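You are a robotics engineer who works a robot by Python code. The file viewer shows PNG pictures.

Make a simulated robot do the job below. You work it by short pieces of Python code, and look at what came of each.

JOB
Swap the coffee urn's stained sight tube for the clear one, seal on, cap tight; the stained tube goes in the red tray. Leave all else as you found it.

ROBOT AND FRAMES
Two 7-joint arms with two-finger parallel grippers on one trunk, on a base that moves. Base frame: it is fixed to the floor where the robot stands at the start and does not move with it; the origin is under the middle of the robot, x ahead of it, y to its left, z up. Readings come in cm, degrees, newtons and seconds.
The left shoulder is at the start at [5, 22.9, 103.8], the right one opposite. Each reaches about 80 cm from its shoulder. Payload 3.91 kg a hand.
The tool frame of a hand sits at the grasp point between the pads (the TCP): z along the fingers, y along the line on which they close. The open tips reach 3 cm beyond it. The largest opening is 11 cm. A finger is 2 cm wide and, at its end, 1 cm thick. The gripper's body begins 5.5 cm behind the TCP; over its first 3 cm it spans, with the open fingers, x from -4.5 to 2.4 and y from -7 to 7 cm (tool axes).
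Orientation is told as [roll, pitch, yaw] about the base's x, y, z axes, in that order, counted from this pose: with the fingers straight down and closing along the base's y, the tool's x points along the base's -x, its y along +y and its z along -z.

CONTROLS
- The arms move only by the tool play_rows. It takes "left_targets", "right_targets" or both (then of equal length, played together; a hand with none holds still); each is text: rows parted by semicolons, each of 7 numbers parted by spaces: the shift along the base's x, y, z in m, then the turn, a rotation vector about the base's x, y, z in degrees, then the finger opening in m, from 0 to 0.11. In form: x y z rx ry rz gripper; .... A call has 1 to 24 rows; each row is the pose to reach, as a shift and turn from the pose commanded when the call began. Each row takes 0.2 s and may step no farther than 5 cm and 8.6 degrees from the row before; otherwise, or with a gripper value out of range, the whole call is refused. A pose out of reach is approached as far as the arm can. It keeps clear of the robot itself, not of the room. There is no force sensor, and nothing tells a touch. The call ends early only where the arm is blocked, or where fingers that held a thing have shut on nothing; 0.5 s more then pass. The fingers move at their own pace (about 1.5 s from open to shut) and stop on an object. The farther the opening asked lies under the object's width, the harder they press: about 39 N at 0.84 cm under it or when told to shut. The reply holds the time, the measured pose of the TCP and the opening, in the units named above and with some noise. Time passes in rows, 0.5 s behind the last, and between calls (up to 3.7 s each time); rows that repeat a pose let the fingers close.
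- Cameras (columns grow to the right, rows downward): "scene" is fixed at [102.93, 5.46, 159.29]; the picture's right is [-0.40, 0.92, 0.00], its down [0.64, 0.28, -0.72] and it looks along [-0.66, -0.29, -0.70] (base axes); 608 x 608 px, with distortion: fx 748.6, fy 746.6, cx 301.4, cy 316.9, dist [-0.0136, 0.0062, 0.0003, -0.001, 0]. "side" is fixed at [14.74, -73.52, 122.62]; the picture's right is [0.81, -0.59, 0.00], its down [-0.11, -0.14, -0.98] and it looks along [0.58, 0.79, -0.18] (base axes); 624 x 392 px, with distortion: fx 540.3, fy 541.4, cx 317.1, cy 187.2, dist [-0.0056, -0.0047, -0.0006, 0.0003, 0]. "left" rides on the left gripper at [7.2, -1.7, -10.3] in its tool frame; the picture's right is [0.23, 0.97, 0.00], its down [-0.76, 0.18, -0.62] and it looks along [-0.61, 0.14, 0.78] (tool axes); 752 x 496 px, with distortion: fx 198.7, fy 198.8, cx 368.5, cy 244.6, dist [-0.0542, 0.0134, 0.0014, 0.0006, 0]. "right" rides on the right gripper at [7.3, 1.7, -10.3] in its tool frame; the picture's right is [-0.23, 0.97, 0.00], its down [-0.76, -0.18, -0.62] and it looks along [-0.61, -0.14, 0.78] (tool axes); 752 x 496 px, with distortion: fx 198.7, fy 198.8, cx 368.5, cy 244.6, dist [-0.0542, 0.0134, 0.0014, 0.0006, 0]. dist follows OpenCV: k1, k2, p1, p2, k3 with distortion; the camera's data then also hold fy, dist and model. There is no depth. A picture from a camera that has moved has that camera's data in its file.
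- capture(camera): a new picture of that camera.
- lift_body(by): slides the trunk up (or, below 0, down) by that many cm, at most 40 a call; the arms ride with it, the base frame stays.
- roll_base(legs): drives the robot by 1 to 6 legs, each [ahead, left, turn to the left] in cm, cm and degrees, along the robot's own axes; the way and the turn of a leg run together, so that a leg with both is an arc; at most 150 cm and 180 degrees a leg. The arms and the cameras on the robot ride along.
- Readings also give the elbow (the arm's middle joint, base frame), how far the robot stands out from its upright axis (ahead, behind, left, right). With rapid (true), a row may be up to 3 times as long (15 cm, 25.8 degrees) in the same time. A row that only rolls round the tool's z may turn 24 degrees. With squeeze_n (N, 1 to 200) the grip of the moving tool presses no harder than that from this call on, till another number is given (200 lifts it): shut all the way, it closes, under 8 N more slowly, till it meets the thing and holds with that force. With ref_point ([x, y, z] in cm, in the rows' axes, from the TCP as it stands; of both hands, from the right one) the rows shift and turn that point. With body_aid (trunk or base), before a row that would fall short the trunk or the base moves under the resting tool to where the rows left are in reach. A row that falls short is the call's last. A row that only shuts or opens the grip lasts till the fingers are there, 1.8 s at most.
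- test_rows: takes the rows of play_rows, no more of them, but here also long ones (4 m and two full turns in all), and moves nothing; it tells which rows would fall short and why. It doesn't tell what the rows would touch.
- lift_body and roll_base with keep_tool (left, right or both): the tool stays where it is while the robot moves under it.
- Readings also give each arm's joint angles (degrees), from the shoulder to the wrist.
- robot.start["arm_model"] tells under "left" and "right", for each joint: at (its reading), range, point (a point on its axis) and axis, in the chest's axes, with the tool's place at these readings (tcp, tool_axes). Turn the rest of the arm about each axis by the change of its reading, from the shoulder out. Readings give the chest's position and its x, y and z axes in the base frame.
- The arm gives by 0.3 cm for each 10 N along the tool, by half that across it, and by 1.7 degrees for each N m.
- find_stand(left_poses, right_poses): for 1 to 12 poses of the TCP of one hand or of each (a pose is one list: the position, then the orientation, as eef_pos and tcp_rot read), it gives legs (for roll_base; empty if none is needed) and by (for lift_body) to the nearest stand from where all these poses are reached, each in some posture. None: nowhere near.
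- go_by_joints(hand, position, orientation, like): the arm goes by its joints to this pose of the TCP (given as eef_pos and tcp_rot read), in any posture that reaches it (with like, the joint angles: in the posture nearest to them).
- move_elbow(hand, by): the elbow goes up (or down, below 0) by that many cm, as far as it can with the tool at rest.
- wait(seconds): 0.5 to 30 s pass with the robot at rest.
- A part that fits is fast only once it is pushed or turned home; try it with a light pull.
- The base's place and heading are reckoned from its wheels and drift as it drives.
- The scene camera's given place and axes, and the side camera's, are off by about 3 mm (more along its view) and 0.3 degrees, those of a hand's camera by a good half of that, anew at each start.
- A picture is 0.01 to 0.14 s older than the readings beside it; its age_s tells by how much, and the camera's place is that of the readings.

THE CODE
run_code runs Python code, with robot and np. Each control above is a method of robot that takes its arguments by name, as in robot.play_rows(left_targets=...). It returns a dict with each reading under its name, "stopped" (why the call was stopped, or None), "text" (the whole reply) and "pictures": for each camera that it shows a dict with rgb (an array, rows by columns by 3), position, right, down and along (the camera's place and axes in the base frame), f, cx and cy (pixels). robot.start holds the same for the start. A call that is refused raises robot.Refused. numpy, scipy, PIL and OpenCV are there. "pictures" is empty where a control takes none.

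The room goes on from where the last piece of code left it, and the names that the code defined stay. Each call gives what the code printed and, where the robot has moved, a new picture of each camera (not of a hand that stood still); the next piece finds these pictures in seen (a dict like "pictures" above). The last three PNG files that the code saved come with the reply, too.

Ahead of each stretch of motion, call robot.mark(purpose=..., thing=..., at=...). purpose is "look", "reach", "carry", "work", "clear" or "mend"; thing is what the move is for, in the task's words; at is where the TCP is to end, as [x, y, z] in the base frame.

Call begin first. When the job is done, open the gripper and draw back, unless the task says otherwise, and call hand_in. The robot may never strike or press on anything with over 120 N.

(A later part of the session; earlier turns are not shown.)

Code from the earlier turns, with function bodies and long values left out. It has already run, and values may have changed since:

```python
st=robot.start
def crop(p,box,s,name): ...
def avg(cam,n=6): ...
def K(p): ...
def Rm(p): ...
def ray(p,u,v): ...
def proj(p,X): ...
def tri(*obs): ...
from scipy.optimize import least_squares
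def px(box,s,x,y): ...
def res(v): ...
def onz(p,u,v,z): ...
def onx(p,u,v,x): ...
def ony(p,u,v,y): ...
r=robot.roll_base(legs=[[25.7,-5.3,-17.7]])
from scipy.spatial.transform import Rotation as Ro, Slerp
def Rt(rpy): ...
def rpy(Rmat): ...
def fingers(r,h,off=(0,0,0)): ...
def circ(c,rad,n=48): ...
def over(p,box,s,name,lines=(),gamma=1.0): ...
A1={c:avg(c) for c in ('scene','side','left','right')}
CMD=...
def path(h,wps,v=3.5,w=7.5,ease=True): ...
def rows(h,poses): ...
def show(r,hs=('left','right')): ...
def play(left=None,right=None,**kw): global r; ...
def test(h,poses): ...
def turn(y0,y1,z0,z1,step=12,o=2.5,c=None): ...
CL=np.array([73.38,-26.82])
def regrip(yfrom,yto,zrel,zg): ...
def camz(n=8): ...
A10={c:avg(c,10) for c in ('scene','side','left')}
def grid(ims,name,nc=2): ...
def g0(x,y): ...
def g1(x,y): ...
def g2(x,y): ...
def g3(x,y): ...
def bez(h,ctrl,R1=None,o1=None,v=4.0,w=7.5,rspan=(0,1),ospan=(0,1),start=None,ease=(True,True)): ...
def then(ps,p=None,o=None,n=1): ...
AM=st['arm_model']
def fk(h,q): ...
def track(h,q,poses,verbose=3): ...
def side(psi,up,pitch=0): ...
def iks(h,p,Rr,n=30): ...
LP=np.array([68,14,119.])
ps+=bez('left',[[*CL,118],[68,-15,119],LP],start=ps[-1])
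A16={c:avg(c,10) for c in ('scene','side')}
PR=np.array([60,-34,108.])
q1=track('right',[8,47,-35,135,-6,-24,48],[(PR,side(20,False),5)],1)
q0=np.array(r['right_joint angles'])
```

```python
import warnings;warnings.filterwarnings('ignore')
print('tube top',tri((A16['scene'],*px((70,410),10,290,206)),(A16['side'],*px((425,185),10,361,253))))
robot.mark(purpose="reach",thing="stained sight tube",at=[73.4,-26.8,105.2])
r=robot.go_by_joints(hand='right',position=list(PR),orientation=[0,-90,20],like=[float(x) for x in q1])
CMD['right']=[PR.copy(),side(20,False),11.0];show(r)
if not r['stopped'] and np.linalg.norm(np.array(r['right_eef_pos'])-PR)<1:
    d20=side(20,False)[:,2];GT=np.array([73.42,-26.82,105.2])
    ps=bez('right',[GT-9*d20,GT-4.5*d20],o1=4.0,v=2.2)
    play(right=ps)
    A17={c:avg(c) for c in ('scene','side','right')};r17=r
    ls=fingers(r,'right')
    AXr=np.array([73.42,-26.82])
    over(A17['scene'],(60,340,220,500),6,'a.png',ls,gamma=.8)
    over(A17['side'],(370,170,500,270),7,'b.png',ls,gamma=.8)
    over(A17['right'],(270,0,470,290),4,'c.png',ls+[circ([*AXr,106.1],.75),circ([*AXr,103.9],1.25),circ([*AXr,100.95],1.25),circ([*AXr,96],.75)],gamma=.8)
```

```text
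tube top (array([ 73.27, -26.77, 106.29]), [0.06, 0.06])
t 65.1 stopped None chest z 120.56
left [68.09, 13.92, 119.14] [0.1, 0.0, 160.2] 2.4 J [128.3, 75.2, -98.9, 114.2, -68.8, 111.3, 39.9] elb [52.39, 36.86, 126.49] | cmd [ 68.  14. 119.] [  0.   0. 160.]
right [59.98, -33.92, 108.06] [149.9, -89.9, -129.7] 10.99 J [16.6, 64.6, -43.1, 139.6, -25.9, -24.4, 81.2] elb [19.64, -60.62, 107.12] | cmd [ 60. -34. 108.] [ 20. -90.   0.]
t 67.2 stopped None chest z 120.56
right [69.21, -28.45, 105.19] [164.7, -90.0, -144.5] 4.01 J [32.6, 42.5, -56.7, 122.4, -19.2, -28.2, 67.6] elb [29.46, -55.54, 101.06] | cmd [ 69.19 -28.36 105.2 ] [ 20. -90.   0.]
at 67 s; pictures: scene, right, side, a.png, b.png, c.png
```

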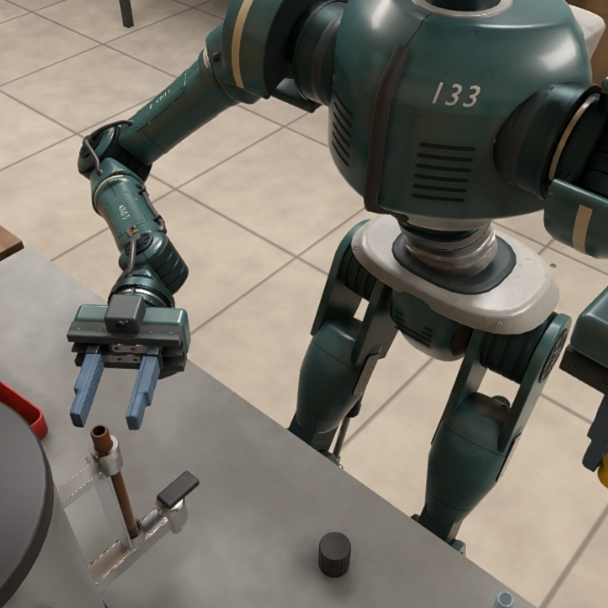

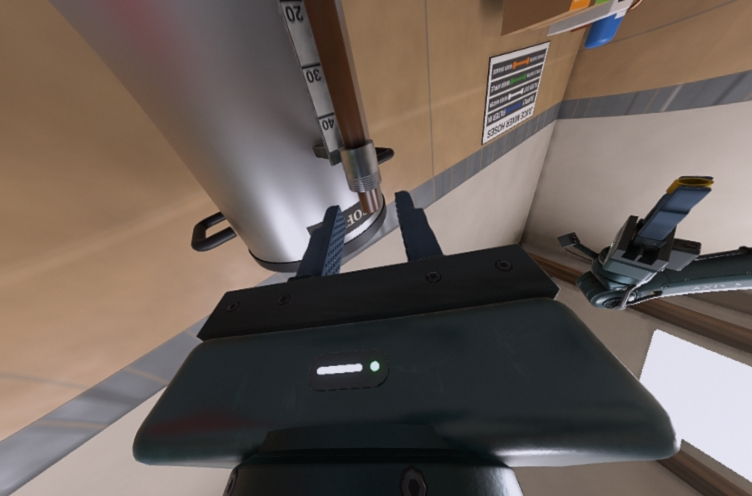

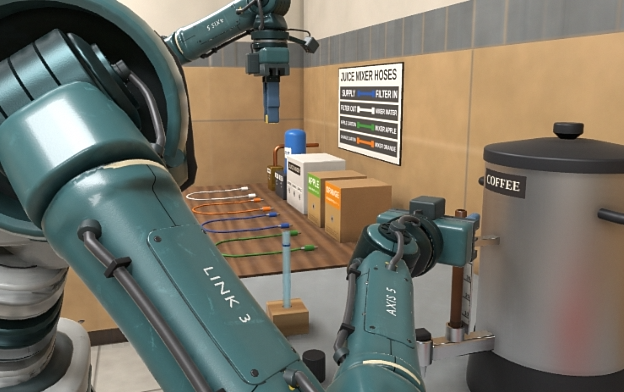

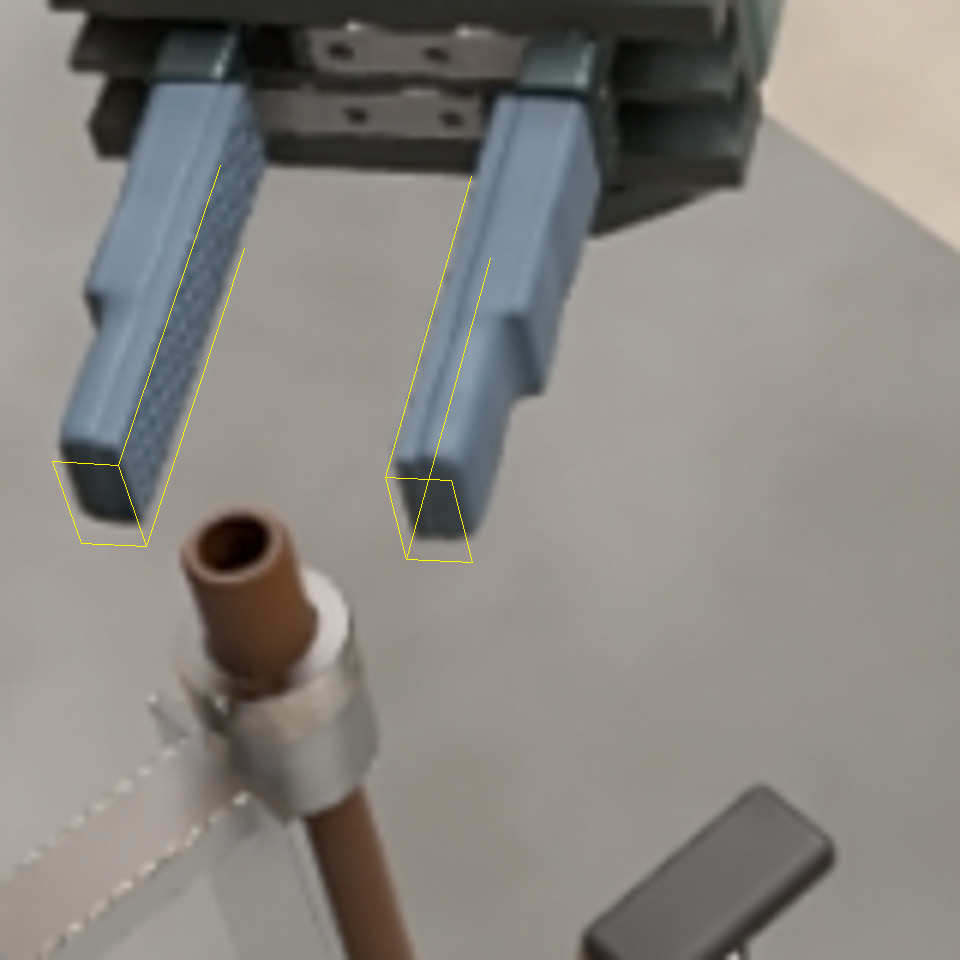

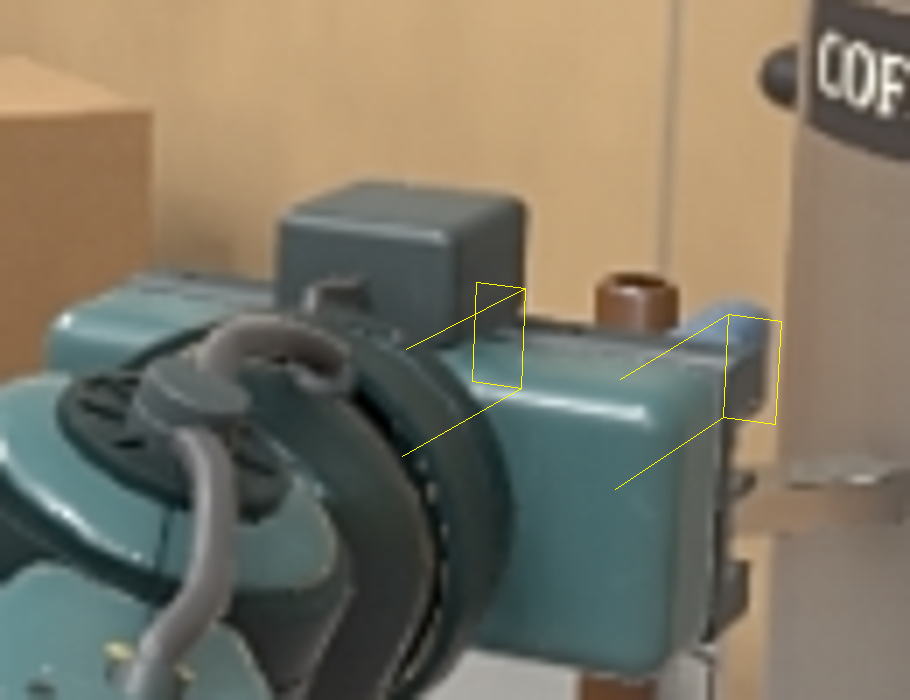

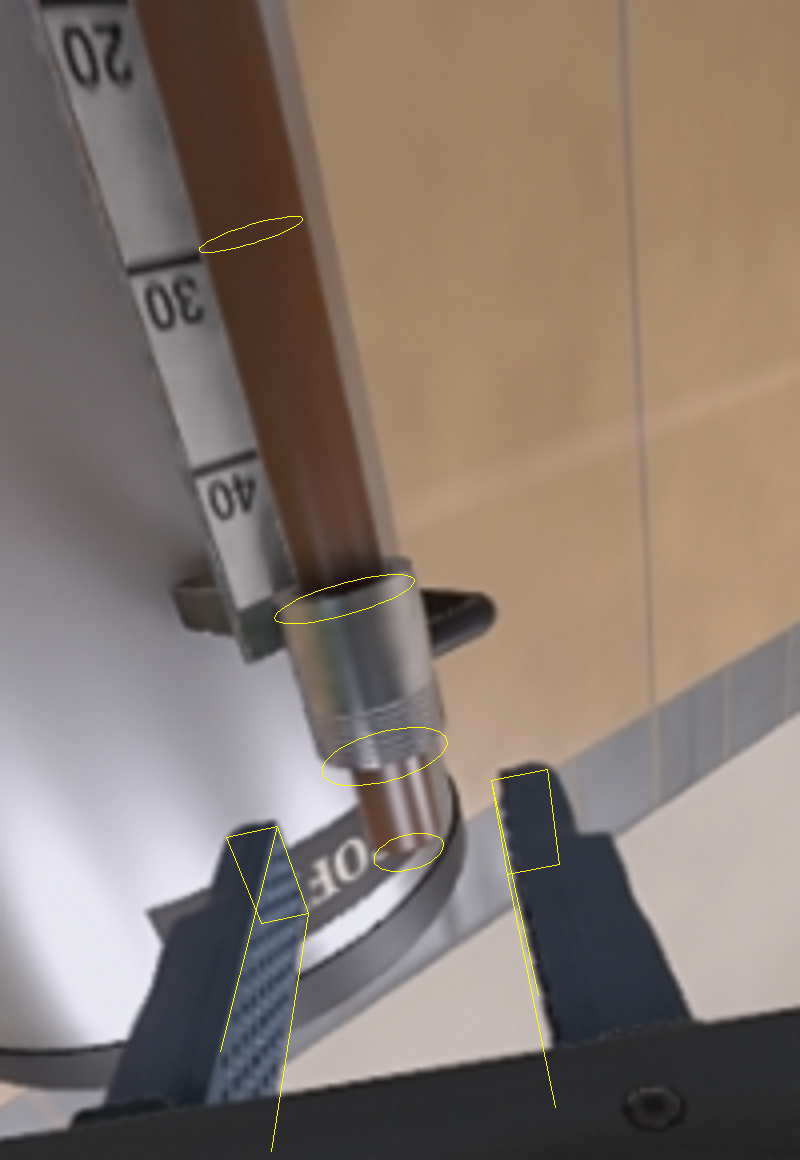

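```python
GT=np.array([73.42,-26.84,105.1])
ps=path('right',[(GT,None,3.2)],v=1.6)
ps=then(ps,o=0.5)
play(right=ps,squeeze_n=22)
A18={c:avg(c,10) for c in ('scene','side','right')};r18=r
over(A18['scene'],(40,370,200,570),5,'a.png',gamma=.8)
over(A18['right'],(270,0,470,290),4,'c.png',[circ([*AXr,106.1],.75),circ([*AXr,103.9],1.25),circ([*AXr,100.95],1.25),circ([*AXr,96],.75)],gamma=.8)
def tcp_from_cam(p,h):
    s=st['pictures'][h];Rs=Rt(st[h+'_tcp_rot']);Rct=Rm(s)@Rs  # cam axes in tool
    Rr=Rm(p).T@Rct;U,_,Vt=np.linalg.svd(Rr);Rr=U@Vt
    off=np.array([7.25,-1.7 if h=='left' else 1.7,-10.3])
    return np.array(p['position'])-Rr@off,Rr
P_,R_=tcp_from_cam(A18['right'],'right');print(P_,Ro.from_matrix(R_@CMD['right'][1].T).as_rotvec(degrees=True))
P_,R_=tcp_from_cam(A17['right'],'right');print(P_,Ro.from_matrix(R_@CMD['right'][1].T).as_rotvec(degrees=True))
```

```text
t 69.7 stopped None chest z 120.57
right [73.46, -26.85, 105.14] [120.2, -89.9, -100.2] 1.45 J [38.8, 35.9, -59.9, 113.8, -18.0, -27.6, 67.3] elb [33.72, -53.76, 100.85] | cmd [ 73.42 -26.84 105.1 ] [ 20. -90.   0.]
[ 73.5236375  -26.85572612 105.11016881] [-0.03118661  0.0490107   0.08375142]
[ 69.250362   -28.3966763  105.19237517] [-0.05872679  0.03147856  0.11484768]
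at 70 s; pictures: scene, right, side, a.png, c.png
```

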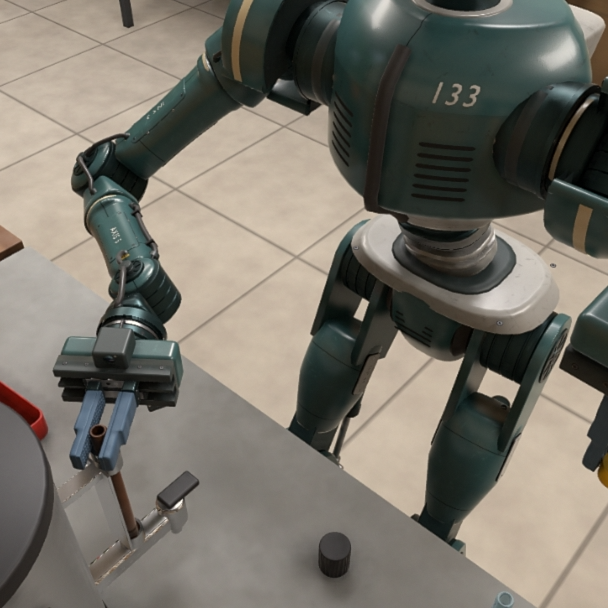

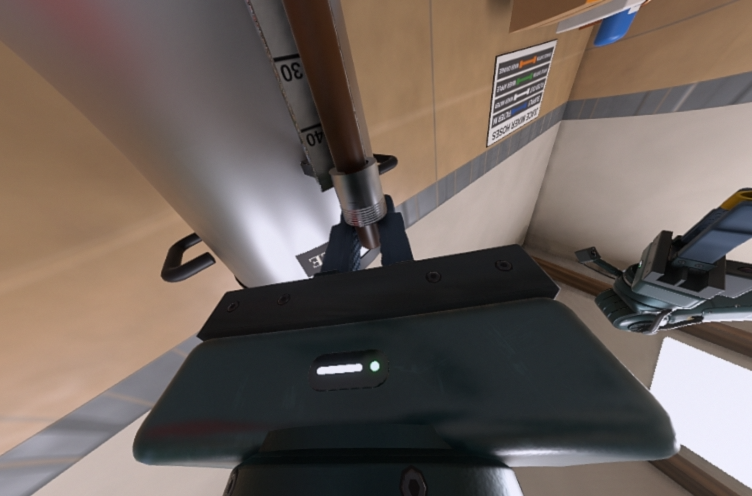

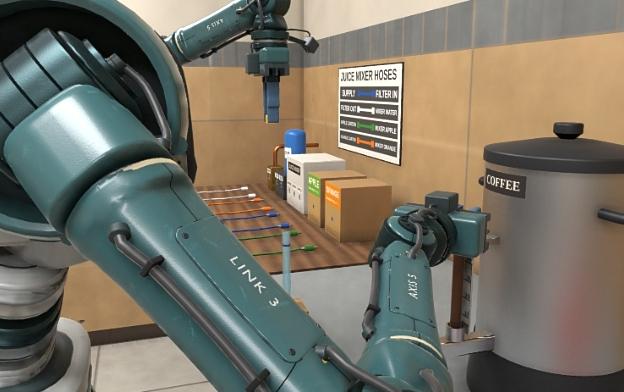

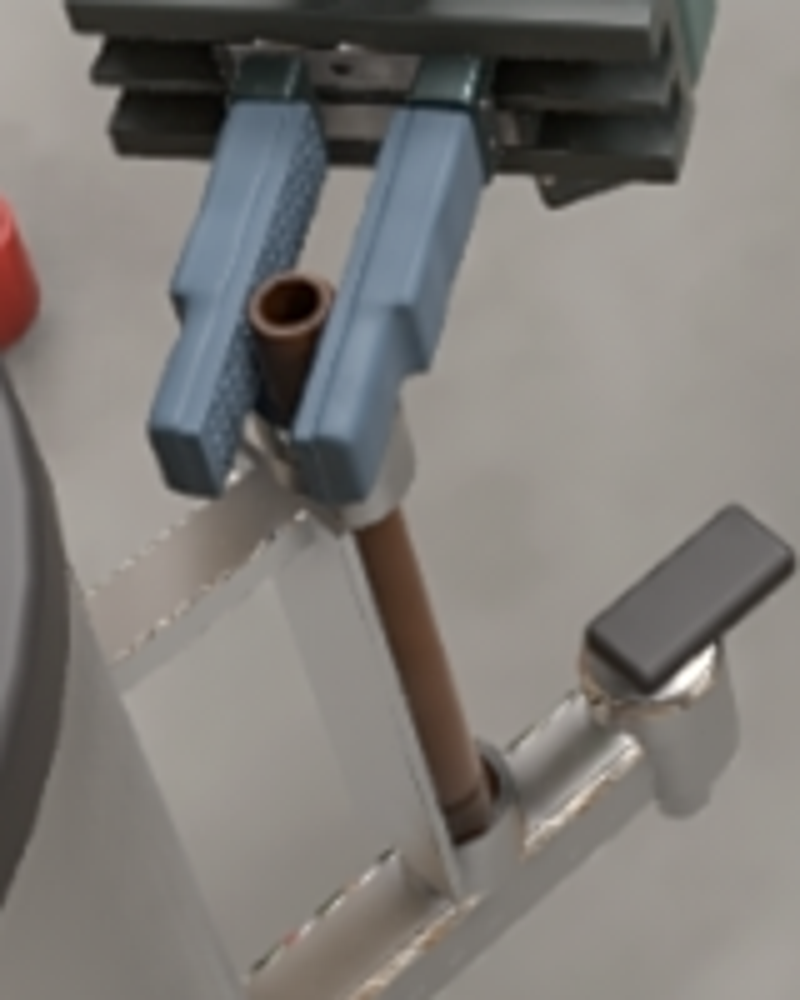

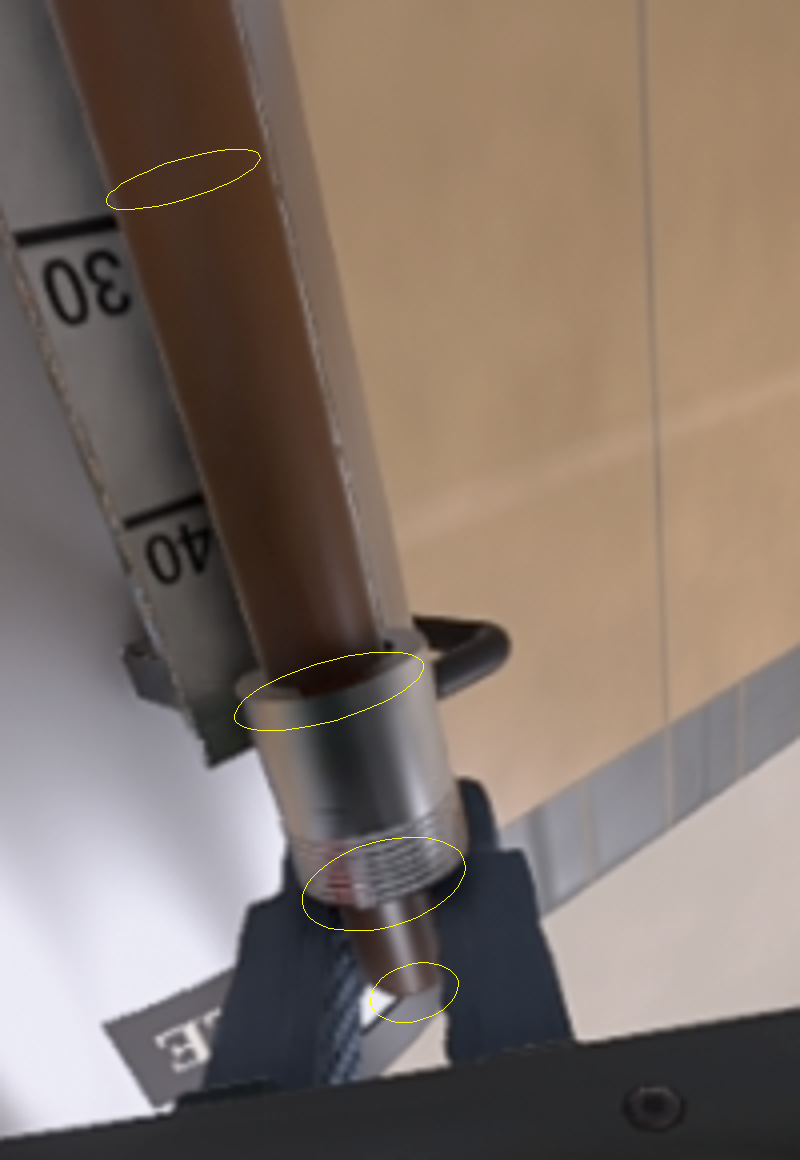

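```python
robot.mark(purpose="work",thing="stained sight tube",at=[GT[0],GT[1],123])
play(right=path('right',[(GT+[0,0,4],None,None)],v=.9))
A19={c:avg(c,10) for c in ('scene','side','right','left')};r19=r
over(A19['scene'],(40,340,200,570),4.5,'a.png',gamma=.8)
over(A19['side'],(420,180,510,355),6,'b.png',gamma=.8)
over(A19['right'],(270,0,470,290),4,'c.png',gamma=.8)
def dev(a,h='right'):
    P_,R_=tcp_from_cam(a[h],h);print(P_.round(2),(P_-CMD[h][0]).round(2),Ro.from_matrix(R_@CMD[h][1].T).as_rotvec(degrees=True).round(2))
dev(A19)
```

```text
t 71.3 stopped None chest z 120.57
right [73.45, -26.85, 109.08] [78.9, -90.0, -59.1] 1.45 J [45.4, 37.5, -61.2, 117.3, -9.8, -32.3, 64.8] elb [35.14, -54.62, 103.38] | cmd [ 73.42 -26.84 109.1 ] [ 20. -90.   0.]
[ 73.45 -26.89 109.15] [ 0.03 -0.05  0.05] [-0.02  0.08 -0.01]
at 71 s; pictures: scene, right, side, a.png, b.png, c.png
```

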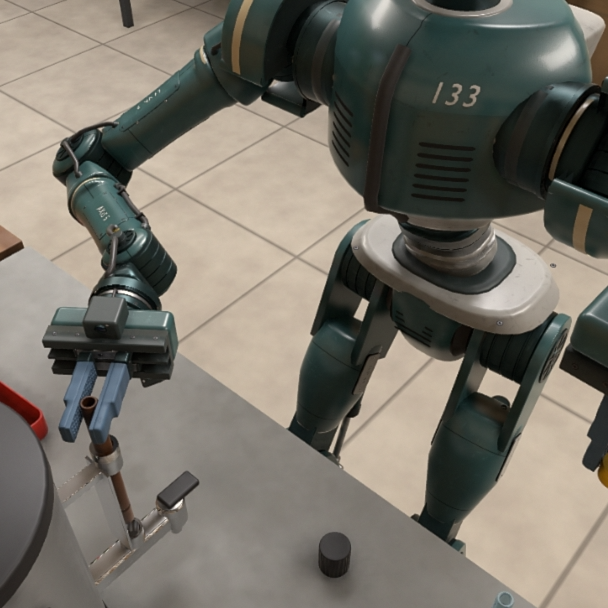

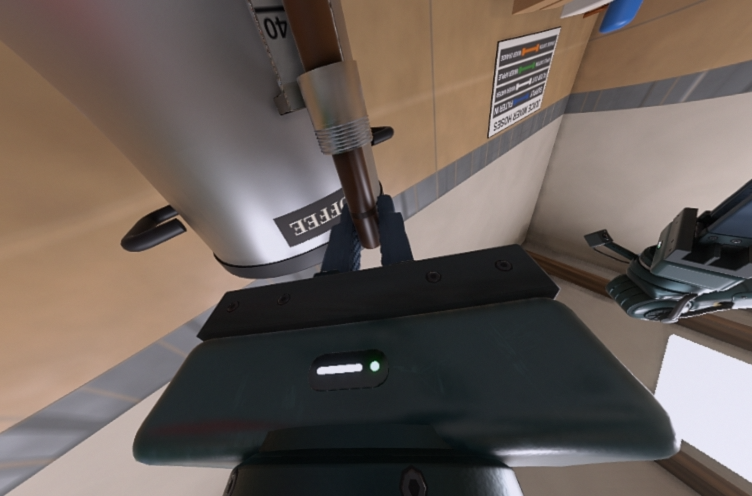

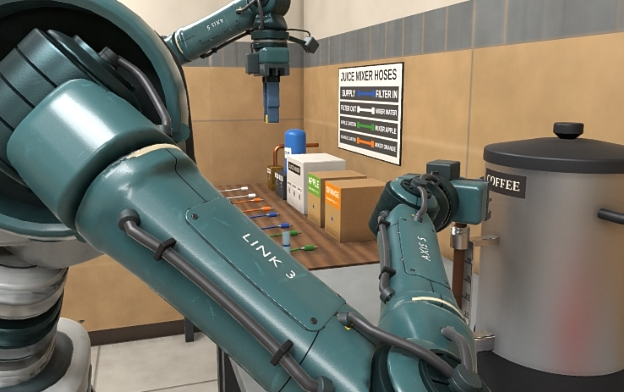

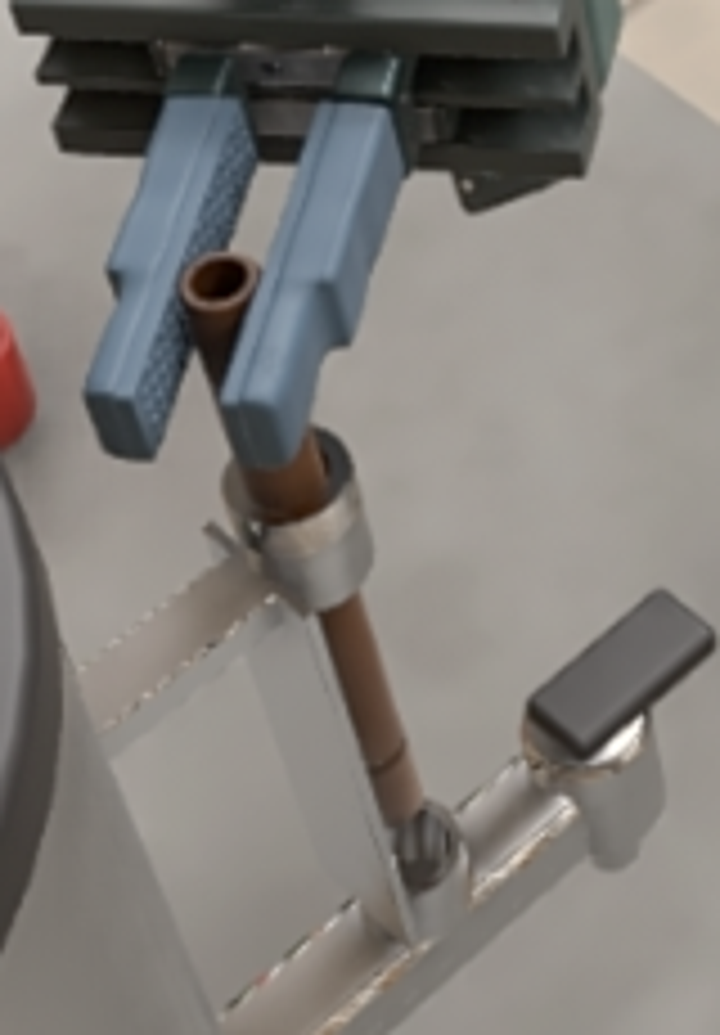

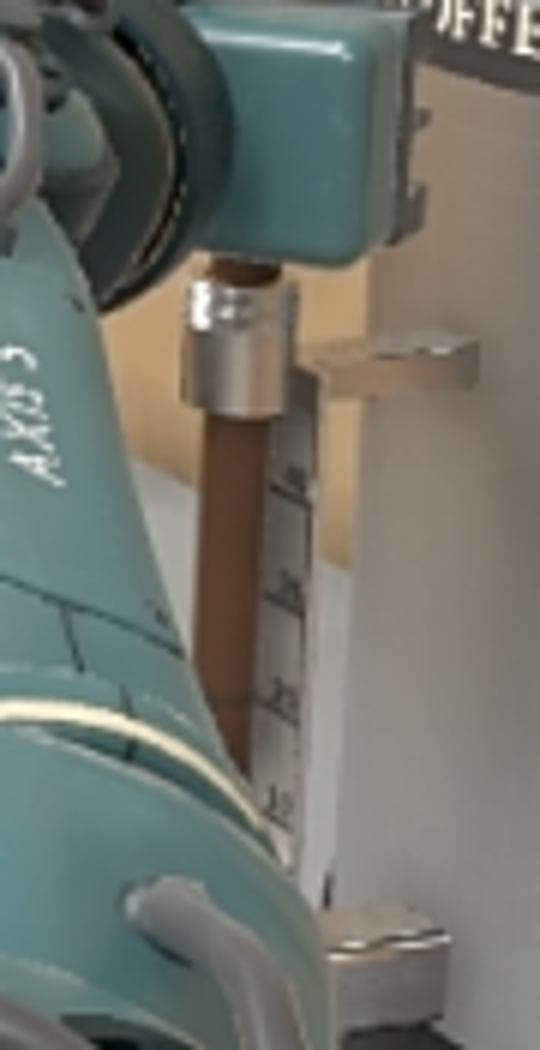

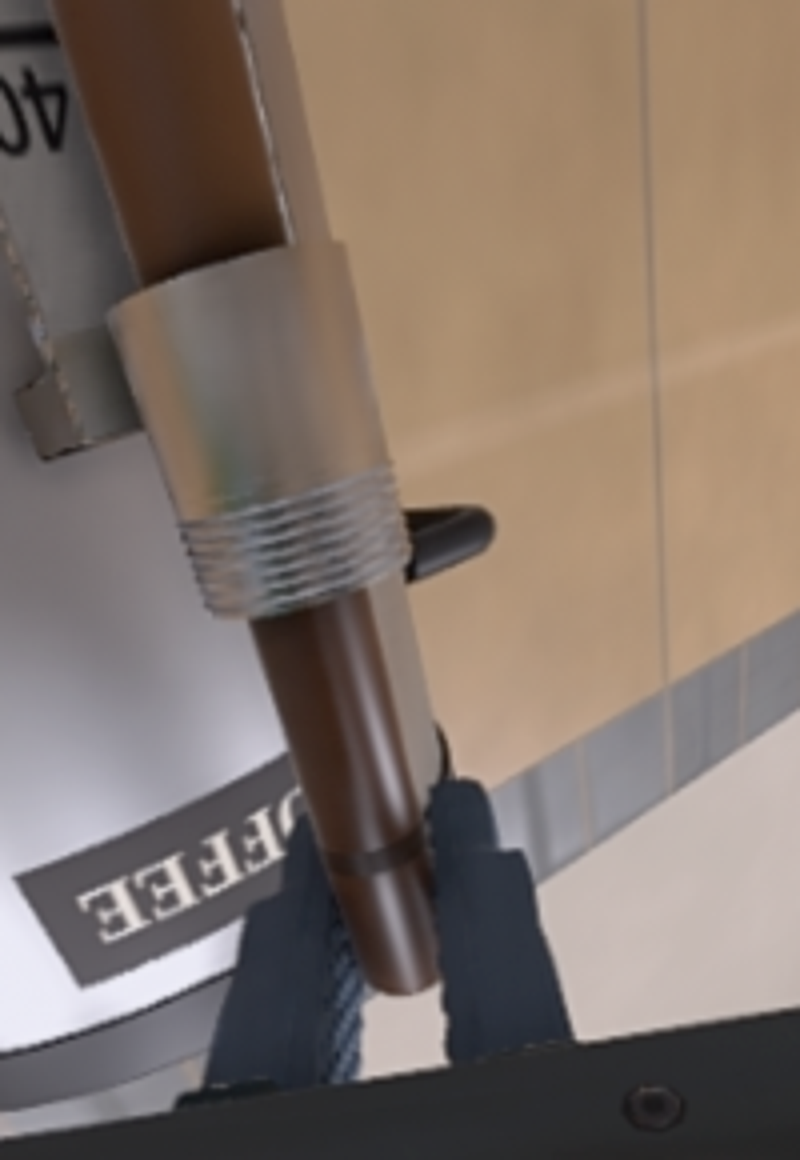

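```python
ps=path('right',[([GT[0],GT[1],122.8],None,None)],v=1.6)
test('right',ps)
play(right=ps)
A20={c:avg(c,10) for c in ('scene','side','right','left')};r20=r
over(A20['scene'],(0,240,200,570),3.3,'a.png',gamma=.8)
over(A20['scene'],(70,410,140,490),10,'b.png',gamma=.8)
over(A20['right'],(270,0,470,290),4,'c.png',gamma=.8)
dev(A20)
```

```text
every row is in reach
t 73.8 stopped None chest z 120.84
right [73.59, -26.82, 122.78] [84.4, -89.9, -64.4] 1.45 J [69.1, 38.7, -62.4, 121.3, 15.3, -44.1, 60.3] elb [40.14, -56.59, 112.25] | cmd [ 73.42 -26.84 122.8 ] [ 20. -90.   0.]
[ 73.55 -26.68 122.78] [ 0.13  0.16 -0.02] [0.03 0.09 0.05]
at 74 s; pictures: scene, right, side, a.png, b.png, c.png
```

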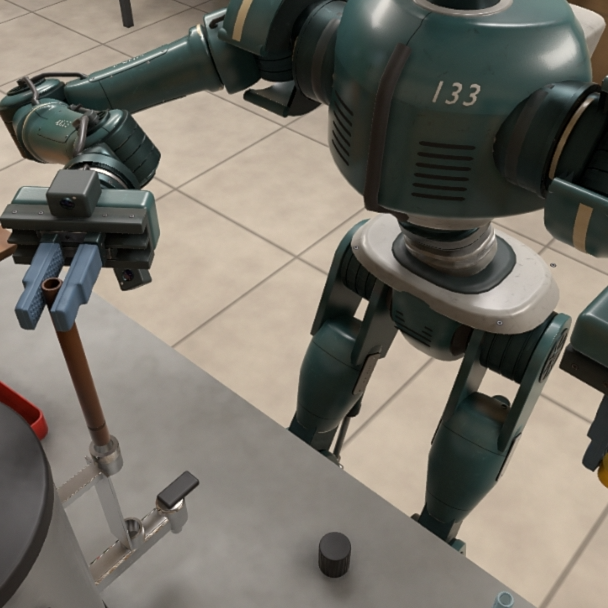

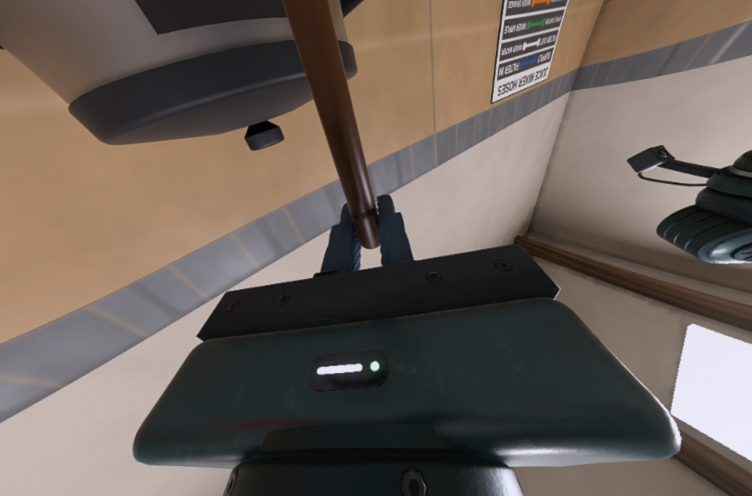

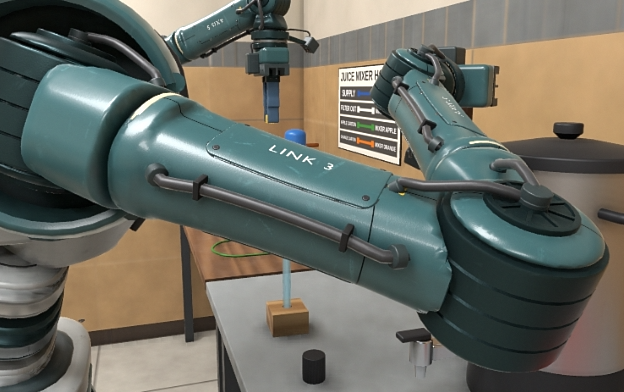

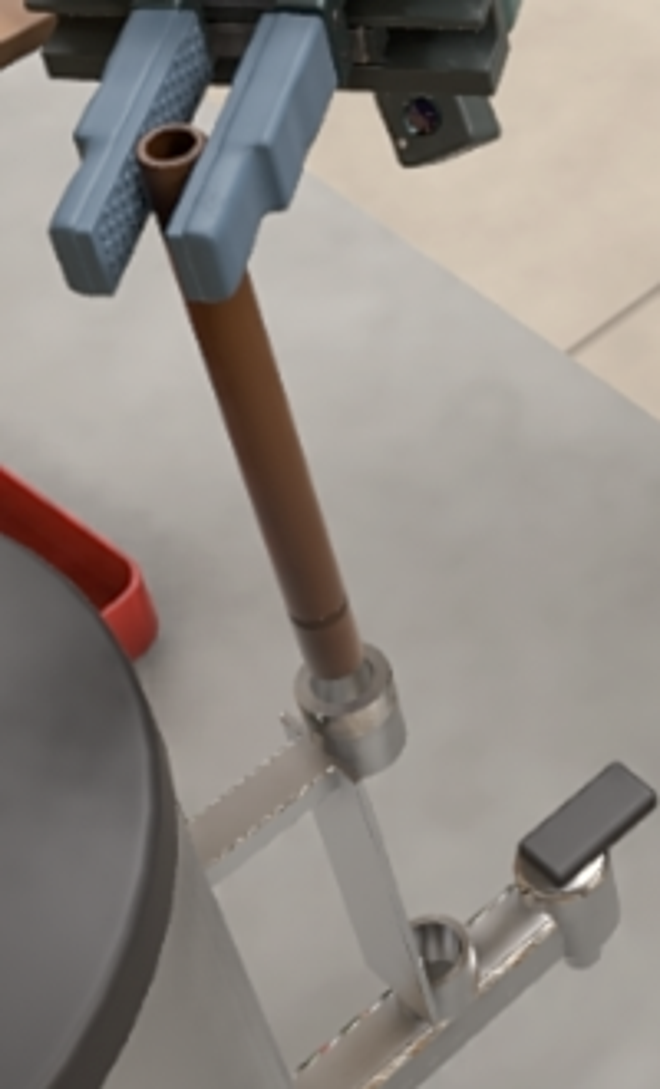

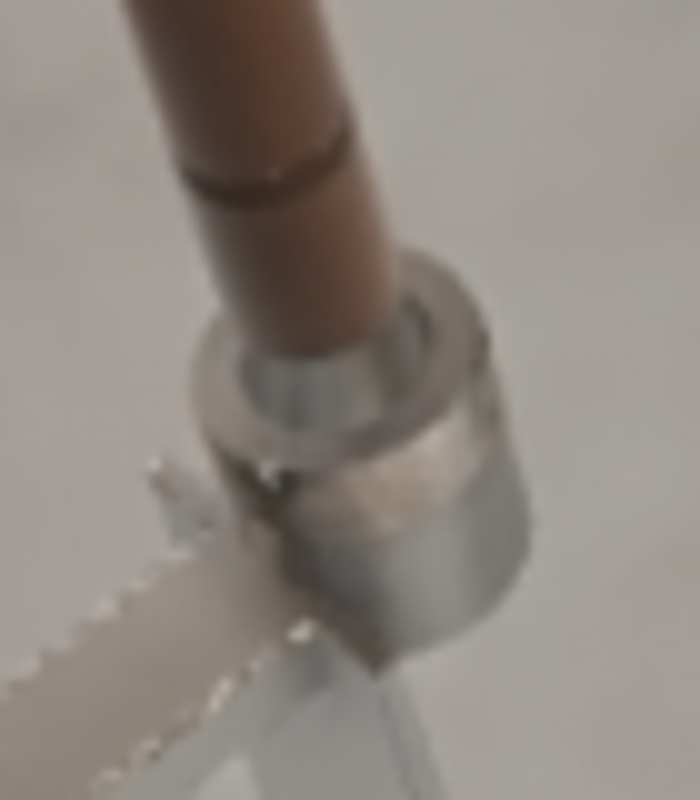

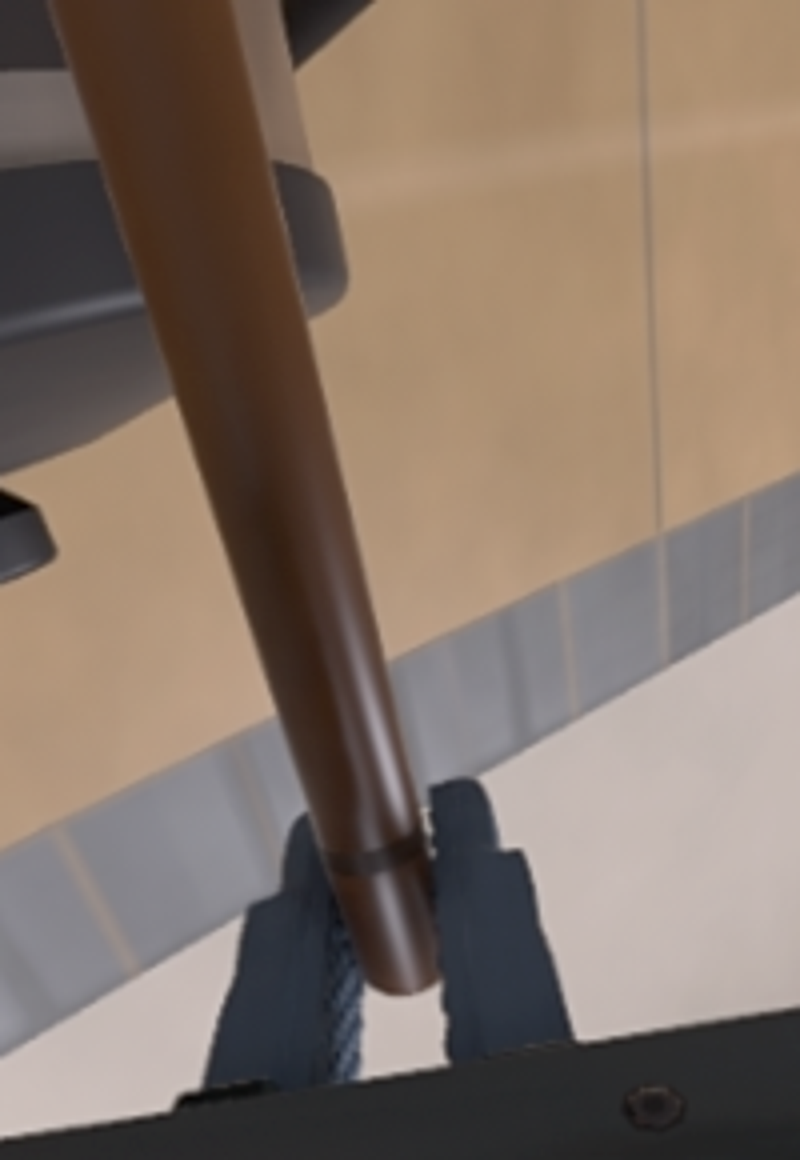

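```python
grid([over(A10['left'],(460,95,630,215),4,None),over(A1['left'],(90,60,260,180),4,None),over(A1['right'],(260,150,430,270),4,None),over(A20['left'],(580,20,750,140),4,None)],'a.png')
```

```text
at 74 s; pictures: a.png
```

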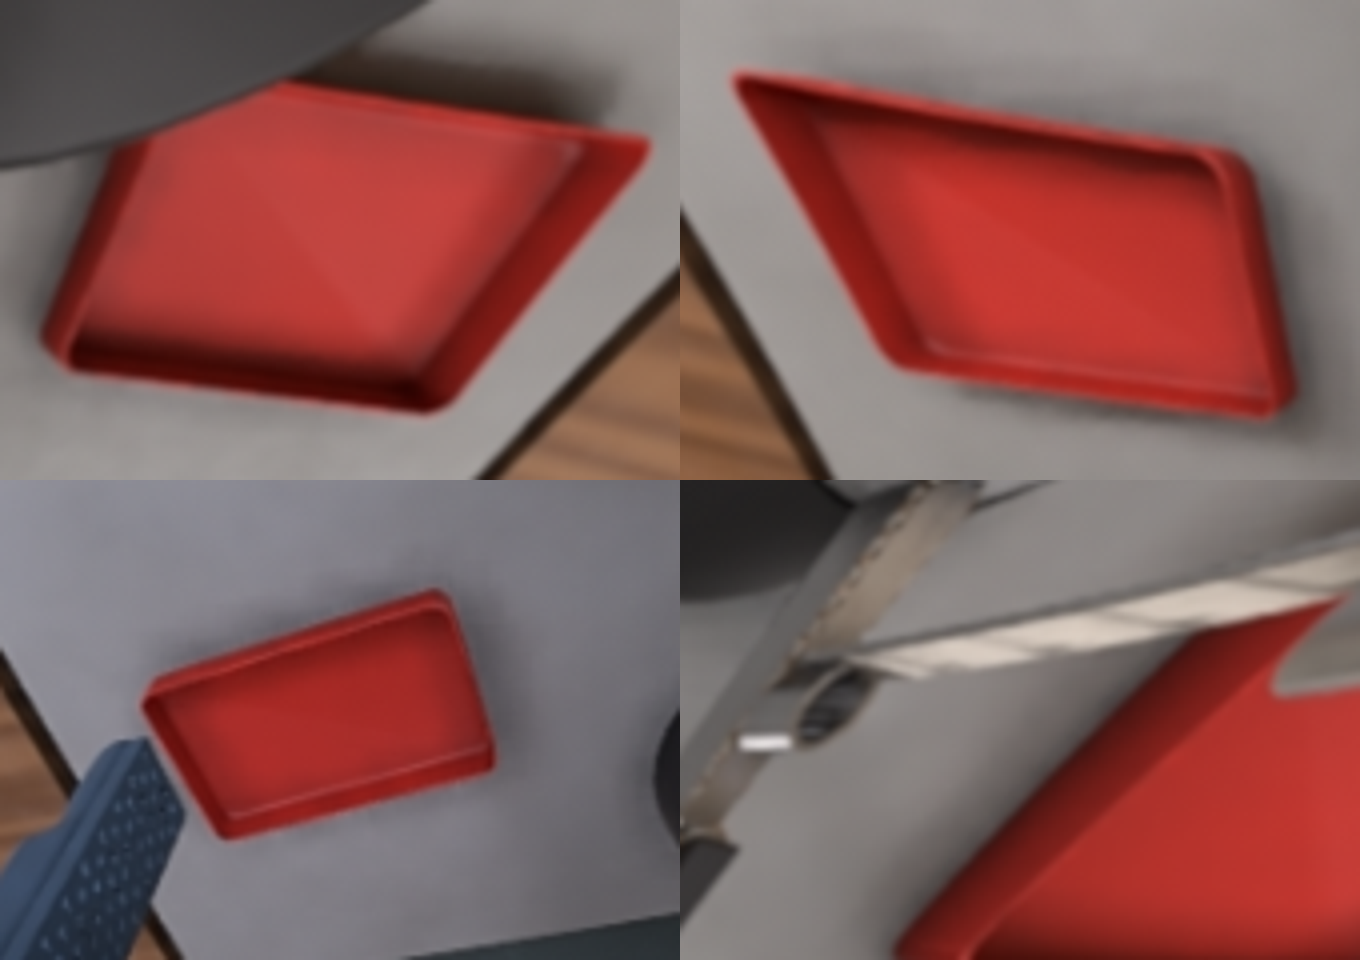

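```python
def g0(x,y): return (A10['left'],*px((460,95),4,x,y))
def g1(x,y): return (A1['left'],*px((90,60),4,x-680,y))
def g2(x,y): return (A1['right'],*px((260,150),4,x,y-480))
cs=[tri(g0(64,372),g1(1222,156),g2(450,603)),tri(g0(445,414),g1(730,72),g2(141,702)),tri(g0(655,140),g1(893,366),g2(221,842)),tri(g1(1277,419),g2(497,768))]
for c in cs: print(c)
print('floor far corner',tri(g0(580,147),g1(930,349),g2(233,815)))
cs=np.array([c[0] for c in cs]);TC=cs.mean(0);u=(cs[1]+cs[2]-cs[0]-cs[3])/2;print(TC,u,np.linalg.norm(u));u[2]=0;u/=np.linalg.norm(u)
tilt=np.radians(7.3);xt=u*np.cos(tilt)+np.array([0,0,-np.sin(tilt)]);zt=np.array([0,0,-np.cos(tilt)])-u*np.sin(tilt)
RT=np.c_[xt,np.cross(zt,xt),zt];PT=np.array([*(TC-8.2*u)[:2],79.45]);print(PT,rpy(RT))
ps=bez('right',[[62,-33,125],[58,-55,115],[PT[0],PT[1],100],PT+[0,0,6]],RT,rspan=(.1,.88))
track('right',r['right_joint angles'],ps+[(PT,RT,0)],2)
print(np.round([p[0]+17.8*p[1][:,0] for p in ps],0))
test('right',ps+[(PT,RT,0.5)])
```

```text
(array([ 59.65, -50.73,  80.46]), [0.18, 0.25, 0.14])
(array([ 53.87, -76.56,  80.11]), [0.12, 0.19, 0.09])
(array([ 68.81, -80.73,  79.33]), [0.32, 0.37, 0.12])
(array([ 75.09, -54.93,  79.21]), [0.28, 0.28])
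floor far corner (array([ 68.24, -79.52,  76.92]), [0.25, 0.52, 0.29])
[ 64.355  -65.7375  79.7775] [ -6.03  -25.815  -0.115] 26.510155601203113
[ 66.22018955 -57.75244722  79.45      ] [ 0.         -7.3        76.85229675]
0 [ 72. -28. 123.] [ 69.  41. -61. 124.  17. -44.  60.] elb [ 39. -58. 113.] err 0.0
2 [ 68. -32. 123.] [ 69.  55. -60. 131.  27. -39.  56.] elb [ 32. -61. 115.] err 0.0
4 [ 65. -37. 121.] [ 83.  72. -72. 129.  69. -27.  21.] elb [ 25. -63. 120.] err 0.0
6 [ 63. -43. 118.] [ 85.  78. -75. 121. 105. -37. -22.] elb [ 22. -63. 121.] err 0.0
8 [ 63. -48. 113.] [ 82.  77. -72. 111. 113. -52. -41.] elb [ 22. -63. 120.] err 0.0
10 [ 63. -52. 108.] [ 79.  72. -72. 100. 110. -65. -53.] elb [ 24. -63. 119.] err 0.0
12 [ 64. -55. 102.] [ 77.  65. -74.  89. 103. -74. -62.] elb [ 28. -63. 118.] err 0.0
14 [ 65. -57.  96.] [ 75.  56. -78.  79.  94. -80. -70.] elb [ 33. -61. 116.] err 0.0
16 [ 66. -58.  89.] [ 70.  48. -80.  68.  87. -79. -76.] elb [ 36. -59. 114.] err 0.0
18 [ 66. -58.  85.] [ 66.  45. -79.  63.  85. -75. -78.] elb [ 37. -58. 112.] err 0.0
19 [ 66. -58.  79.] [ 61.  40. -79.  54.  84. -69. -83.] elb [ 38. -57. 109.] err 0.0
[[ 72. -28. 105.]
 [ 70. -29. 105.]
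 [ 67. -33. 105.]
 [ 64. -37. 104.]
 [ 62. -41. 104.]
 [ 60. -45. 103.]
 [ 58. -50. 102.]
 [ 57. -54. 101.]
 [ 57. -58. 100.]
 [ 57. -61.  99.]
 [ 57. -65.  97.]
 [ 57. -67.  96.]
 [ 58. -70.  95.]
 [ 59. -72.  93.]
 [ 60. -73.  92.]
 [ 61. -74.  90.]
 [ 62. -75.  87.]
 [ 62. -75.  85.]
 [ 62. -75.  83.]]
every row is in reach
at 74 s; pictures: scene, side
```

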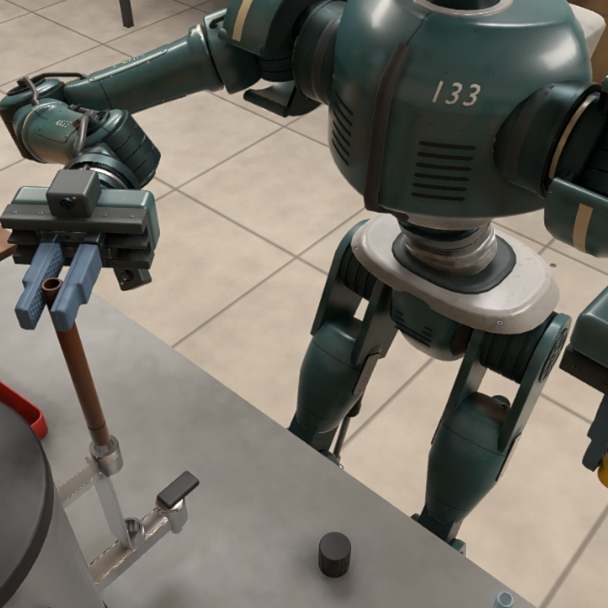

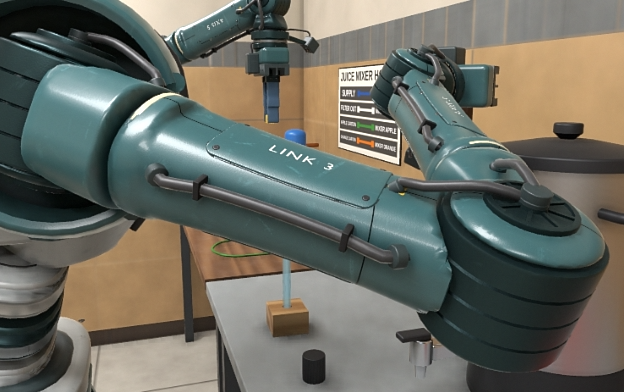

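```python
robot.mark(purpose="carry",thing="stained sight tube",at=[float(x) for x in PT])
ps=bez('right',[[62,-33,126],[58,-55,115],[PT[0],PT[1],100],PT+[0,0,3]],RT,rspan=(.1,.84))
play(right=ps)
A21={c:avg(c,6) for c in ('scene','right','left')};r21=r
dev(A21)
fl=cs.copy();fl[:,2]=76.4;fl[:,:2]=TC[:2]+(fl[:,:2]-TC[:2])*.96
rim=cs.copy();rim[:,2]=79.7
over(A21['right'],(150,0,600,330),2.5,'c.png',[np.r_[fl,fl[:1]],np.r_[rim,rim[:1]]],gamma=.8)
```

```text
t 78.0 stopped None chest z 120.57
right [66.26, -57.87, 82.43] [0.0, -7.3, 76.9] 1.45 J [69.5, 43.6, -91.7, 59.5, 92.6, -67.4, -80.1] elb [37.92, -58.01, 112.25] | cmd [ 66.22 -57.75  82.45] [-0.  -7.3 76.9]
[ 66.26 -57.88  82.45] [ 0.04 -0.13  0.  ] [-0.07  0.06  0.22]
at 78 s; pictures: scene, right, side, c.png
```

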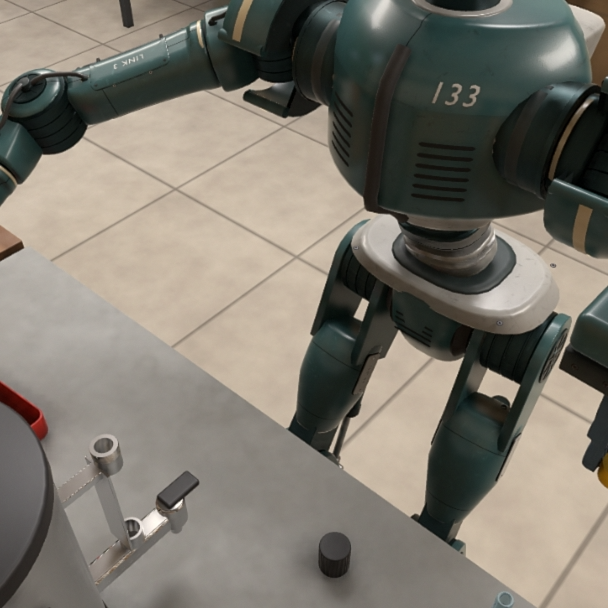

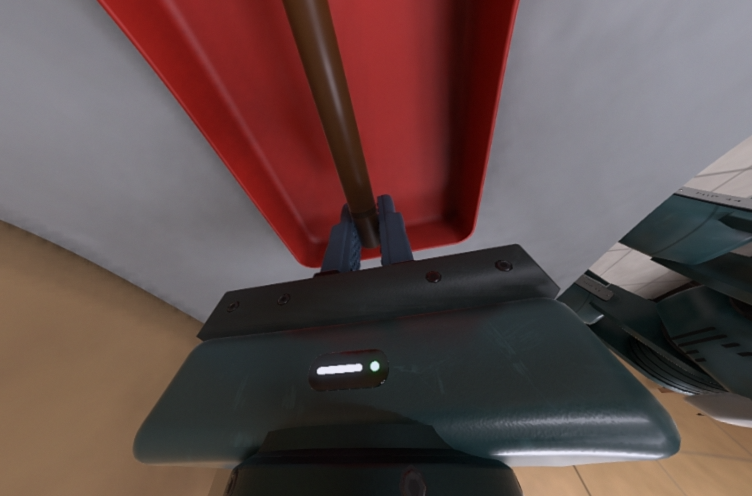

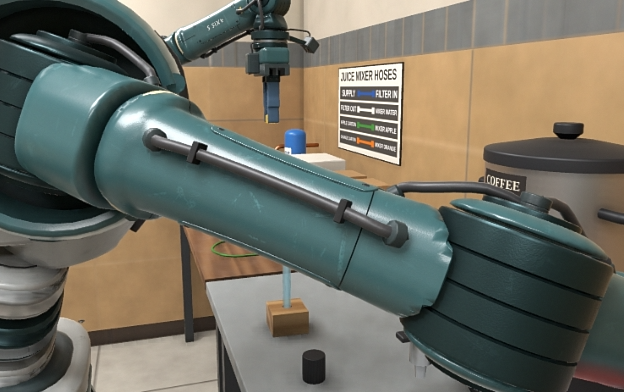

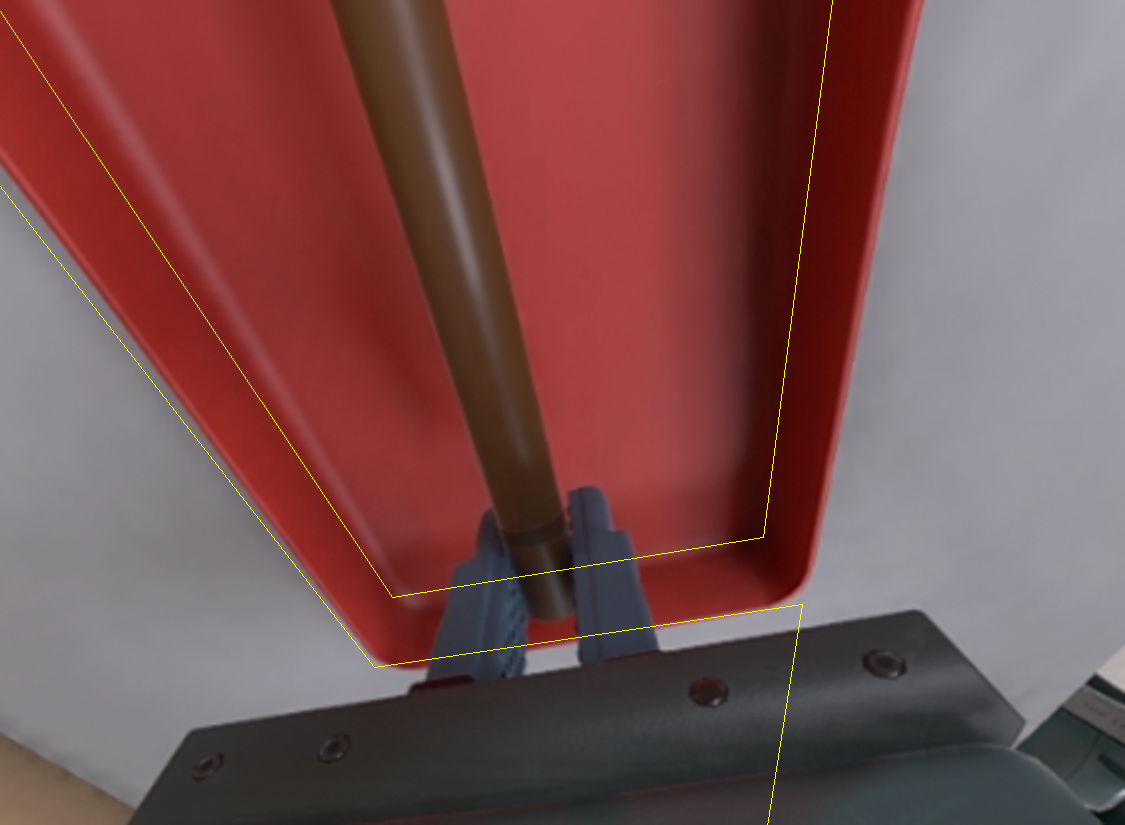

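```python
ps=path('right',[(PT,None,None)],v=.8)
play(right=ps)
A22={c:avg(c,6) for c in ('right',)};dev(A22)
robot.mark(purpose="clear",thing="stained sight tube",at=[float(x) for x in PT+[0,0,12]])
ps=[(PT,RT,1.3),(PT,RT,1.62),(PT,RT,3.0)]
ps+=bez('right',[PT+[0,0,7],PT+[-2,0,14]],start=ps[-1],o1=4.0,v=3)
play(right=ps)
A23={c:avg(c,4) for c in ('right','left')}
grid([over(a['right'],(150,0,600,330),1.6,None,gamma=.8) for a in (A22,A23)],'c.png')
```

```text
t 79.5 stopped None chest z 120.75
right [66.12, -57.63, 79.51] [0.0, -7.2, 76.8] 1.45 J [67.2, 40.7, -93.4, 54.7, 94.0, -64.0, -82.3] elb [38.66, -57.09, 110.99] | cmd [ 66.22 -57.75  79.45] [-0.  -7.3 76.9]
[ 66.29 -57.72  79.53] [0.07 0.03 0.08] [-0.11 -0.02  0.09]
t 82.2 stopped None chest z 120.72
right [64.37, -57.82, 93.39] [-0.2, -7.3, 76.9] 4.06 J [81.3, 53.6, -92.1, 76.3, 94.1, -77.4, -72.5] elb [34.1, -60.87, 117.98] | cmd [ 64.22 -57.75  93.45] [ 0.  -7.3 76.9]
at 82 s; pictures: scene, right, side, c.png
```

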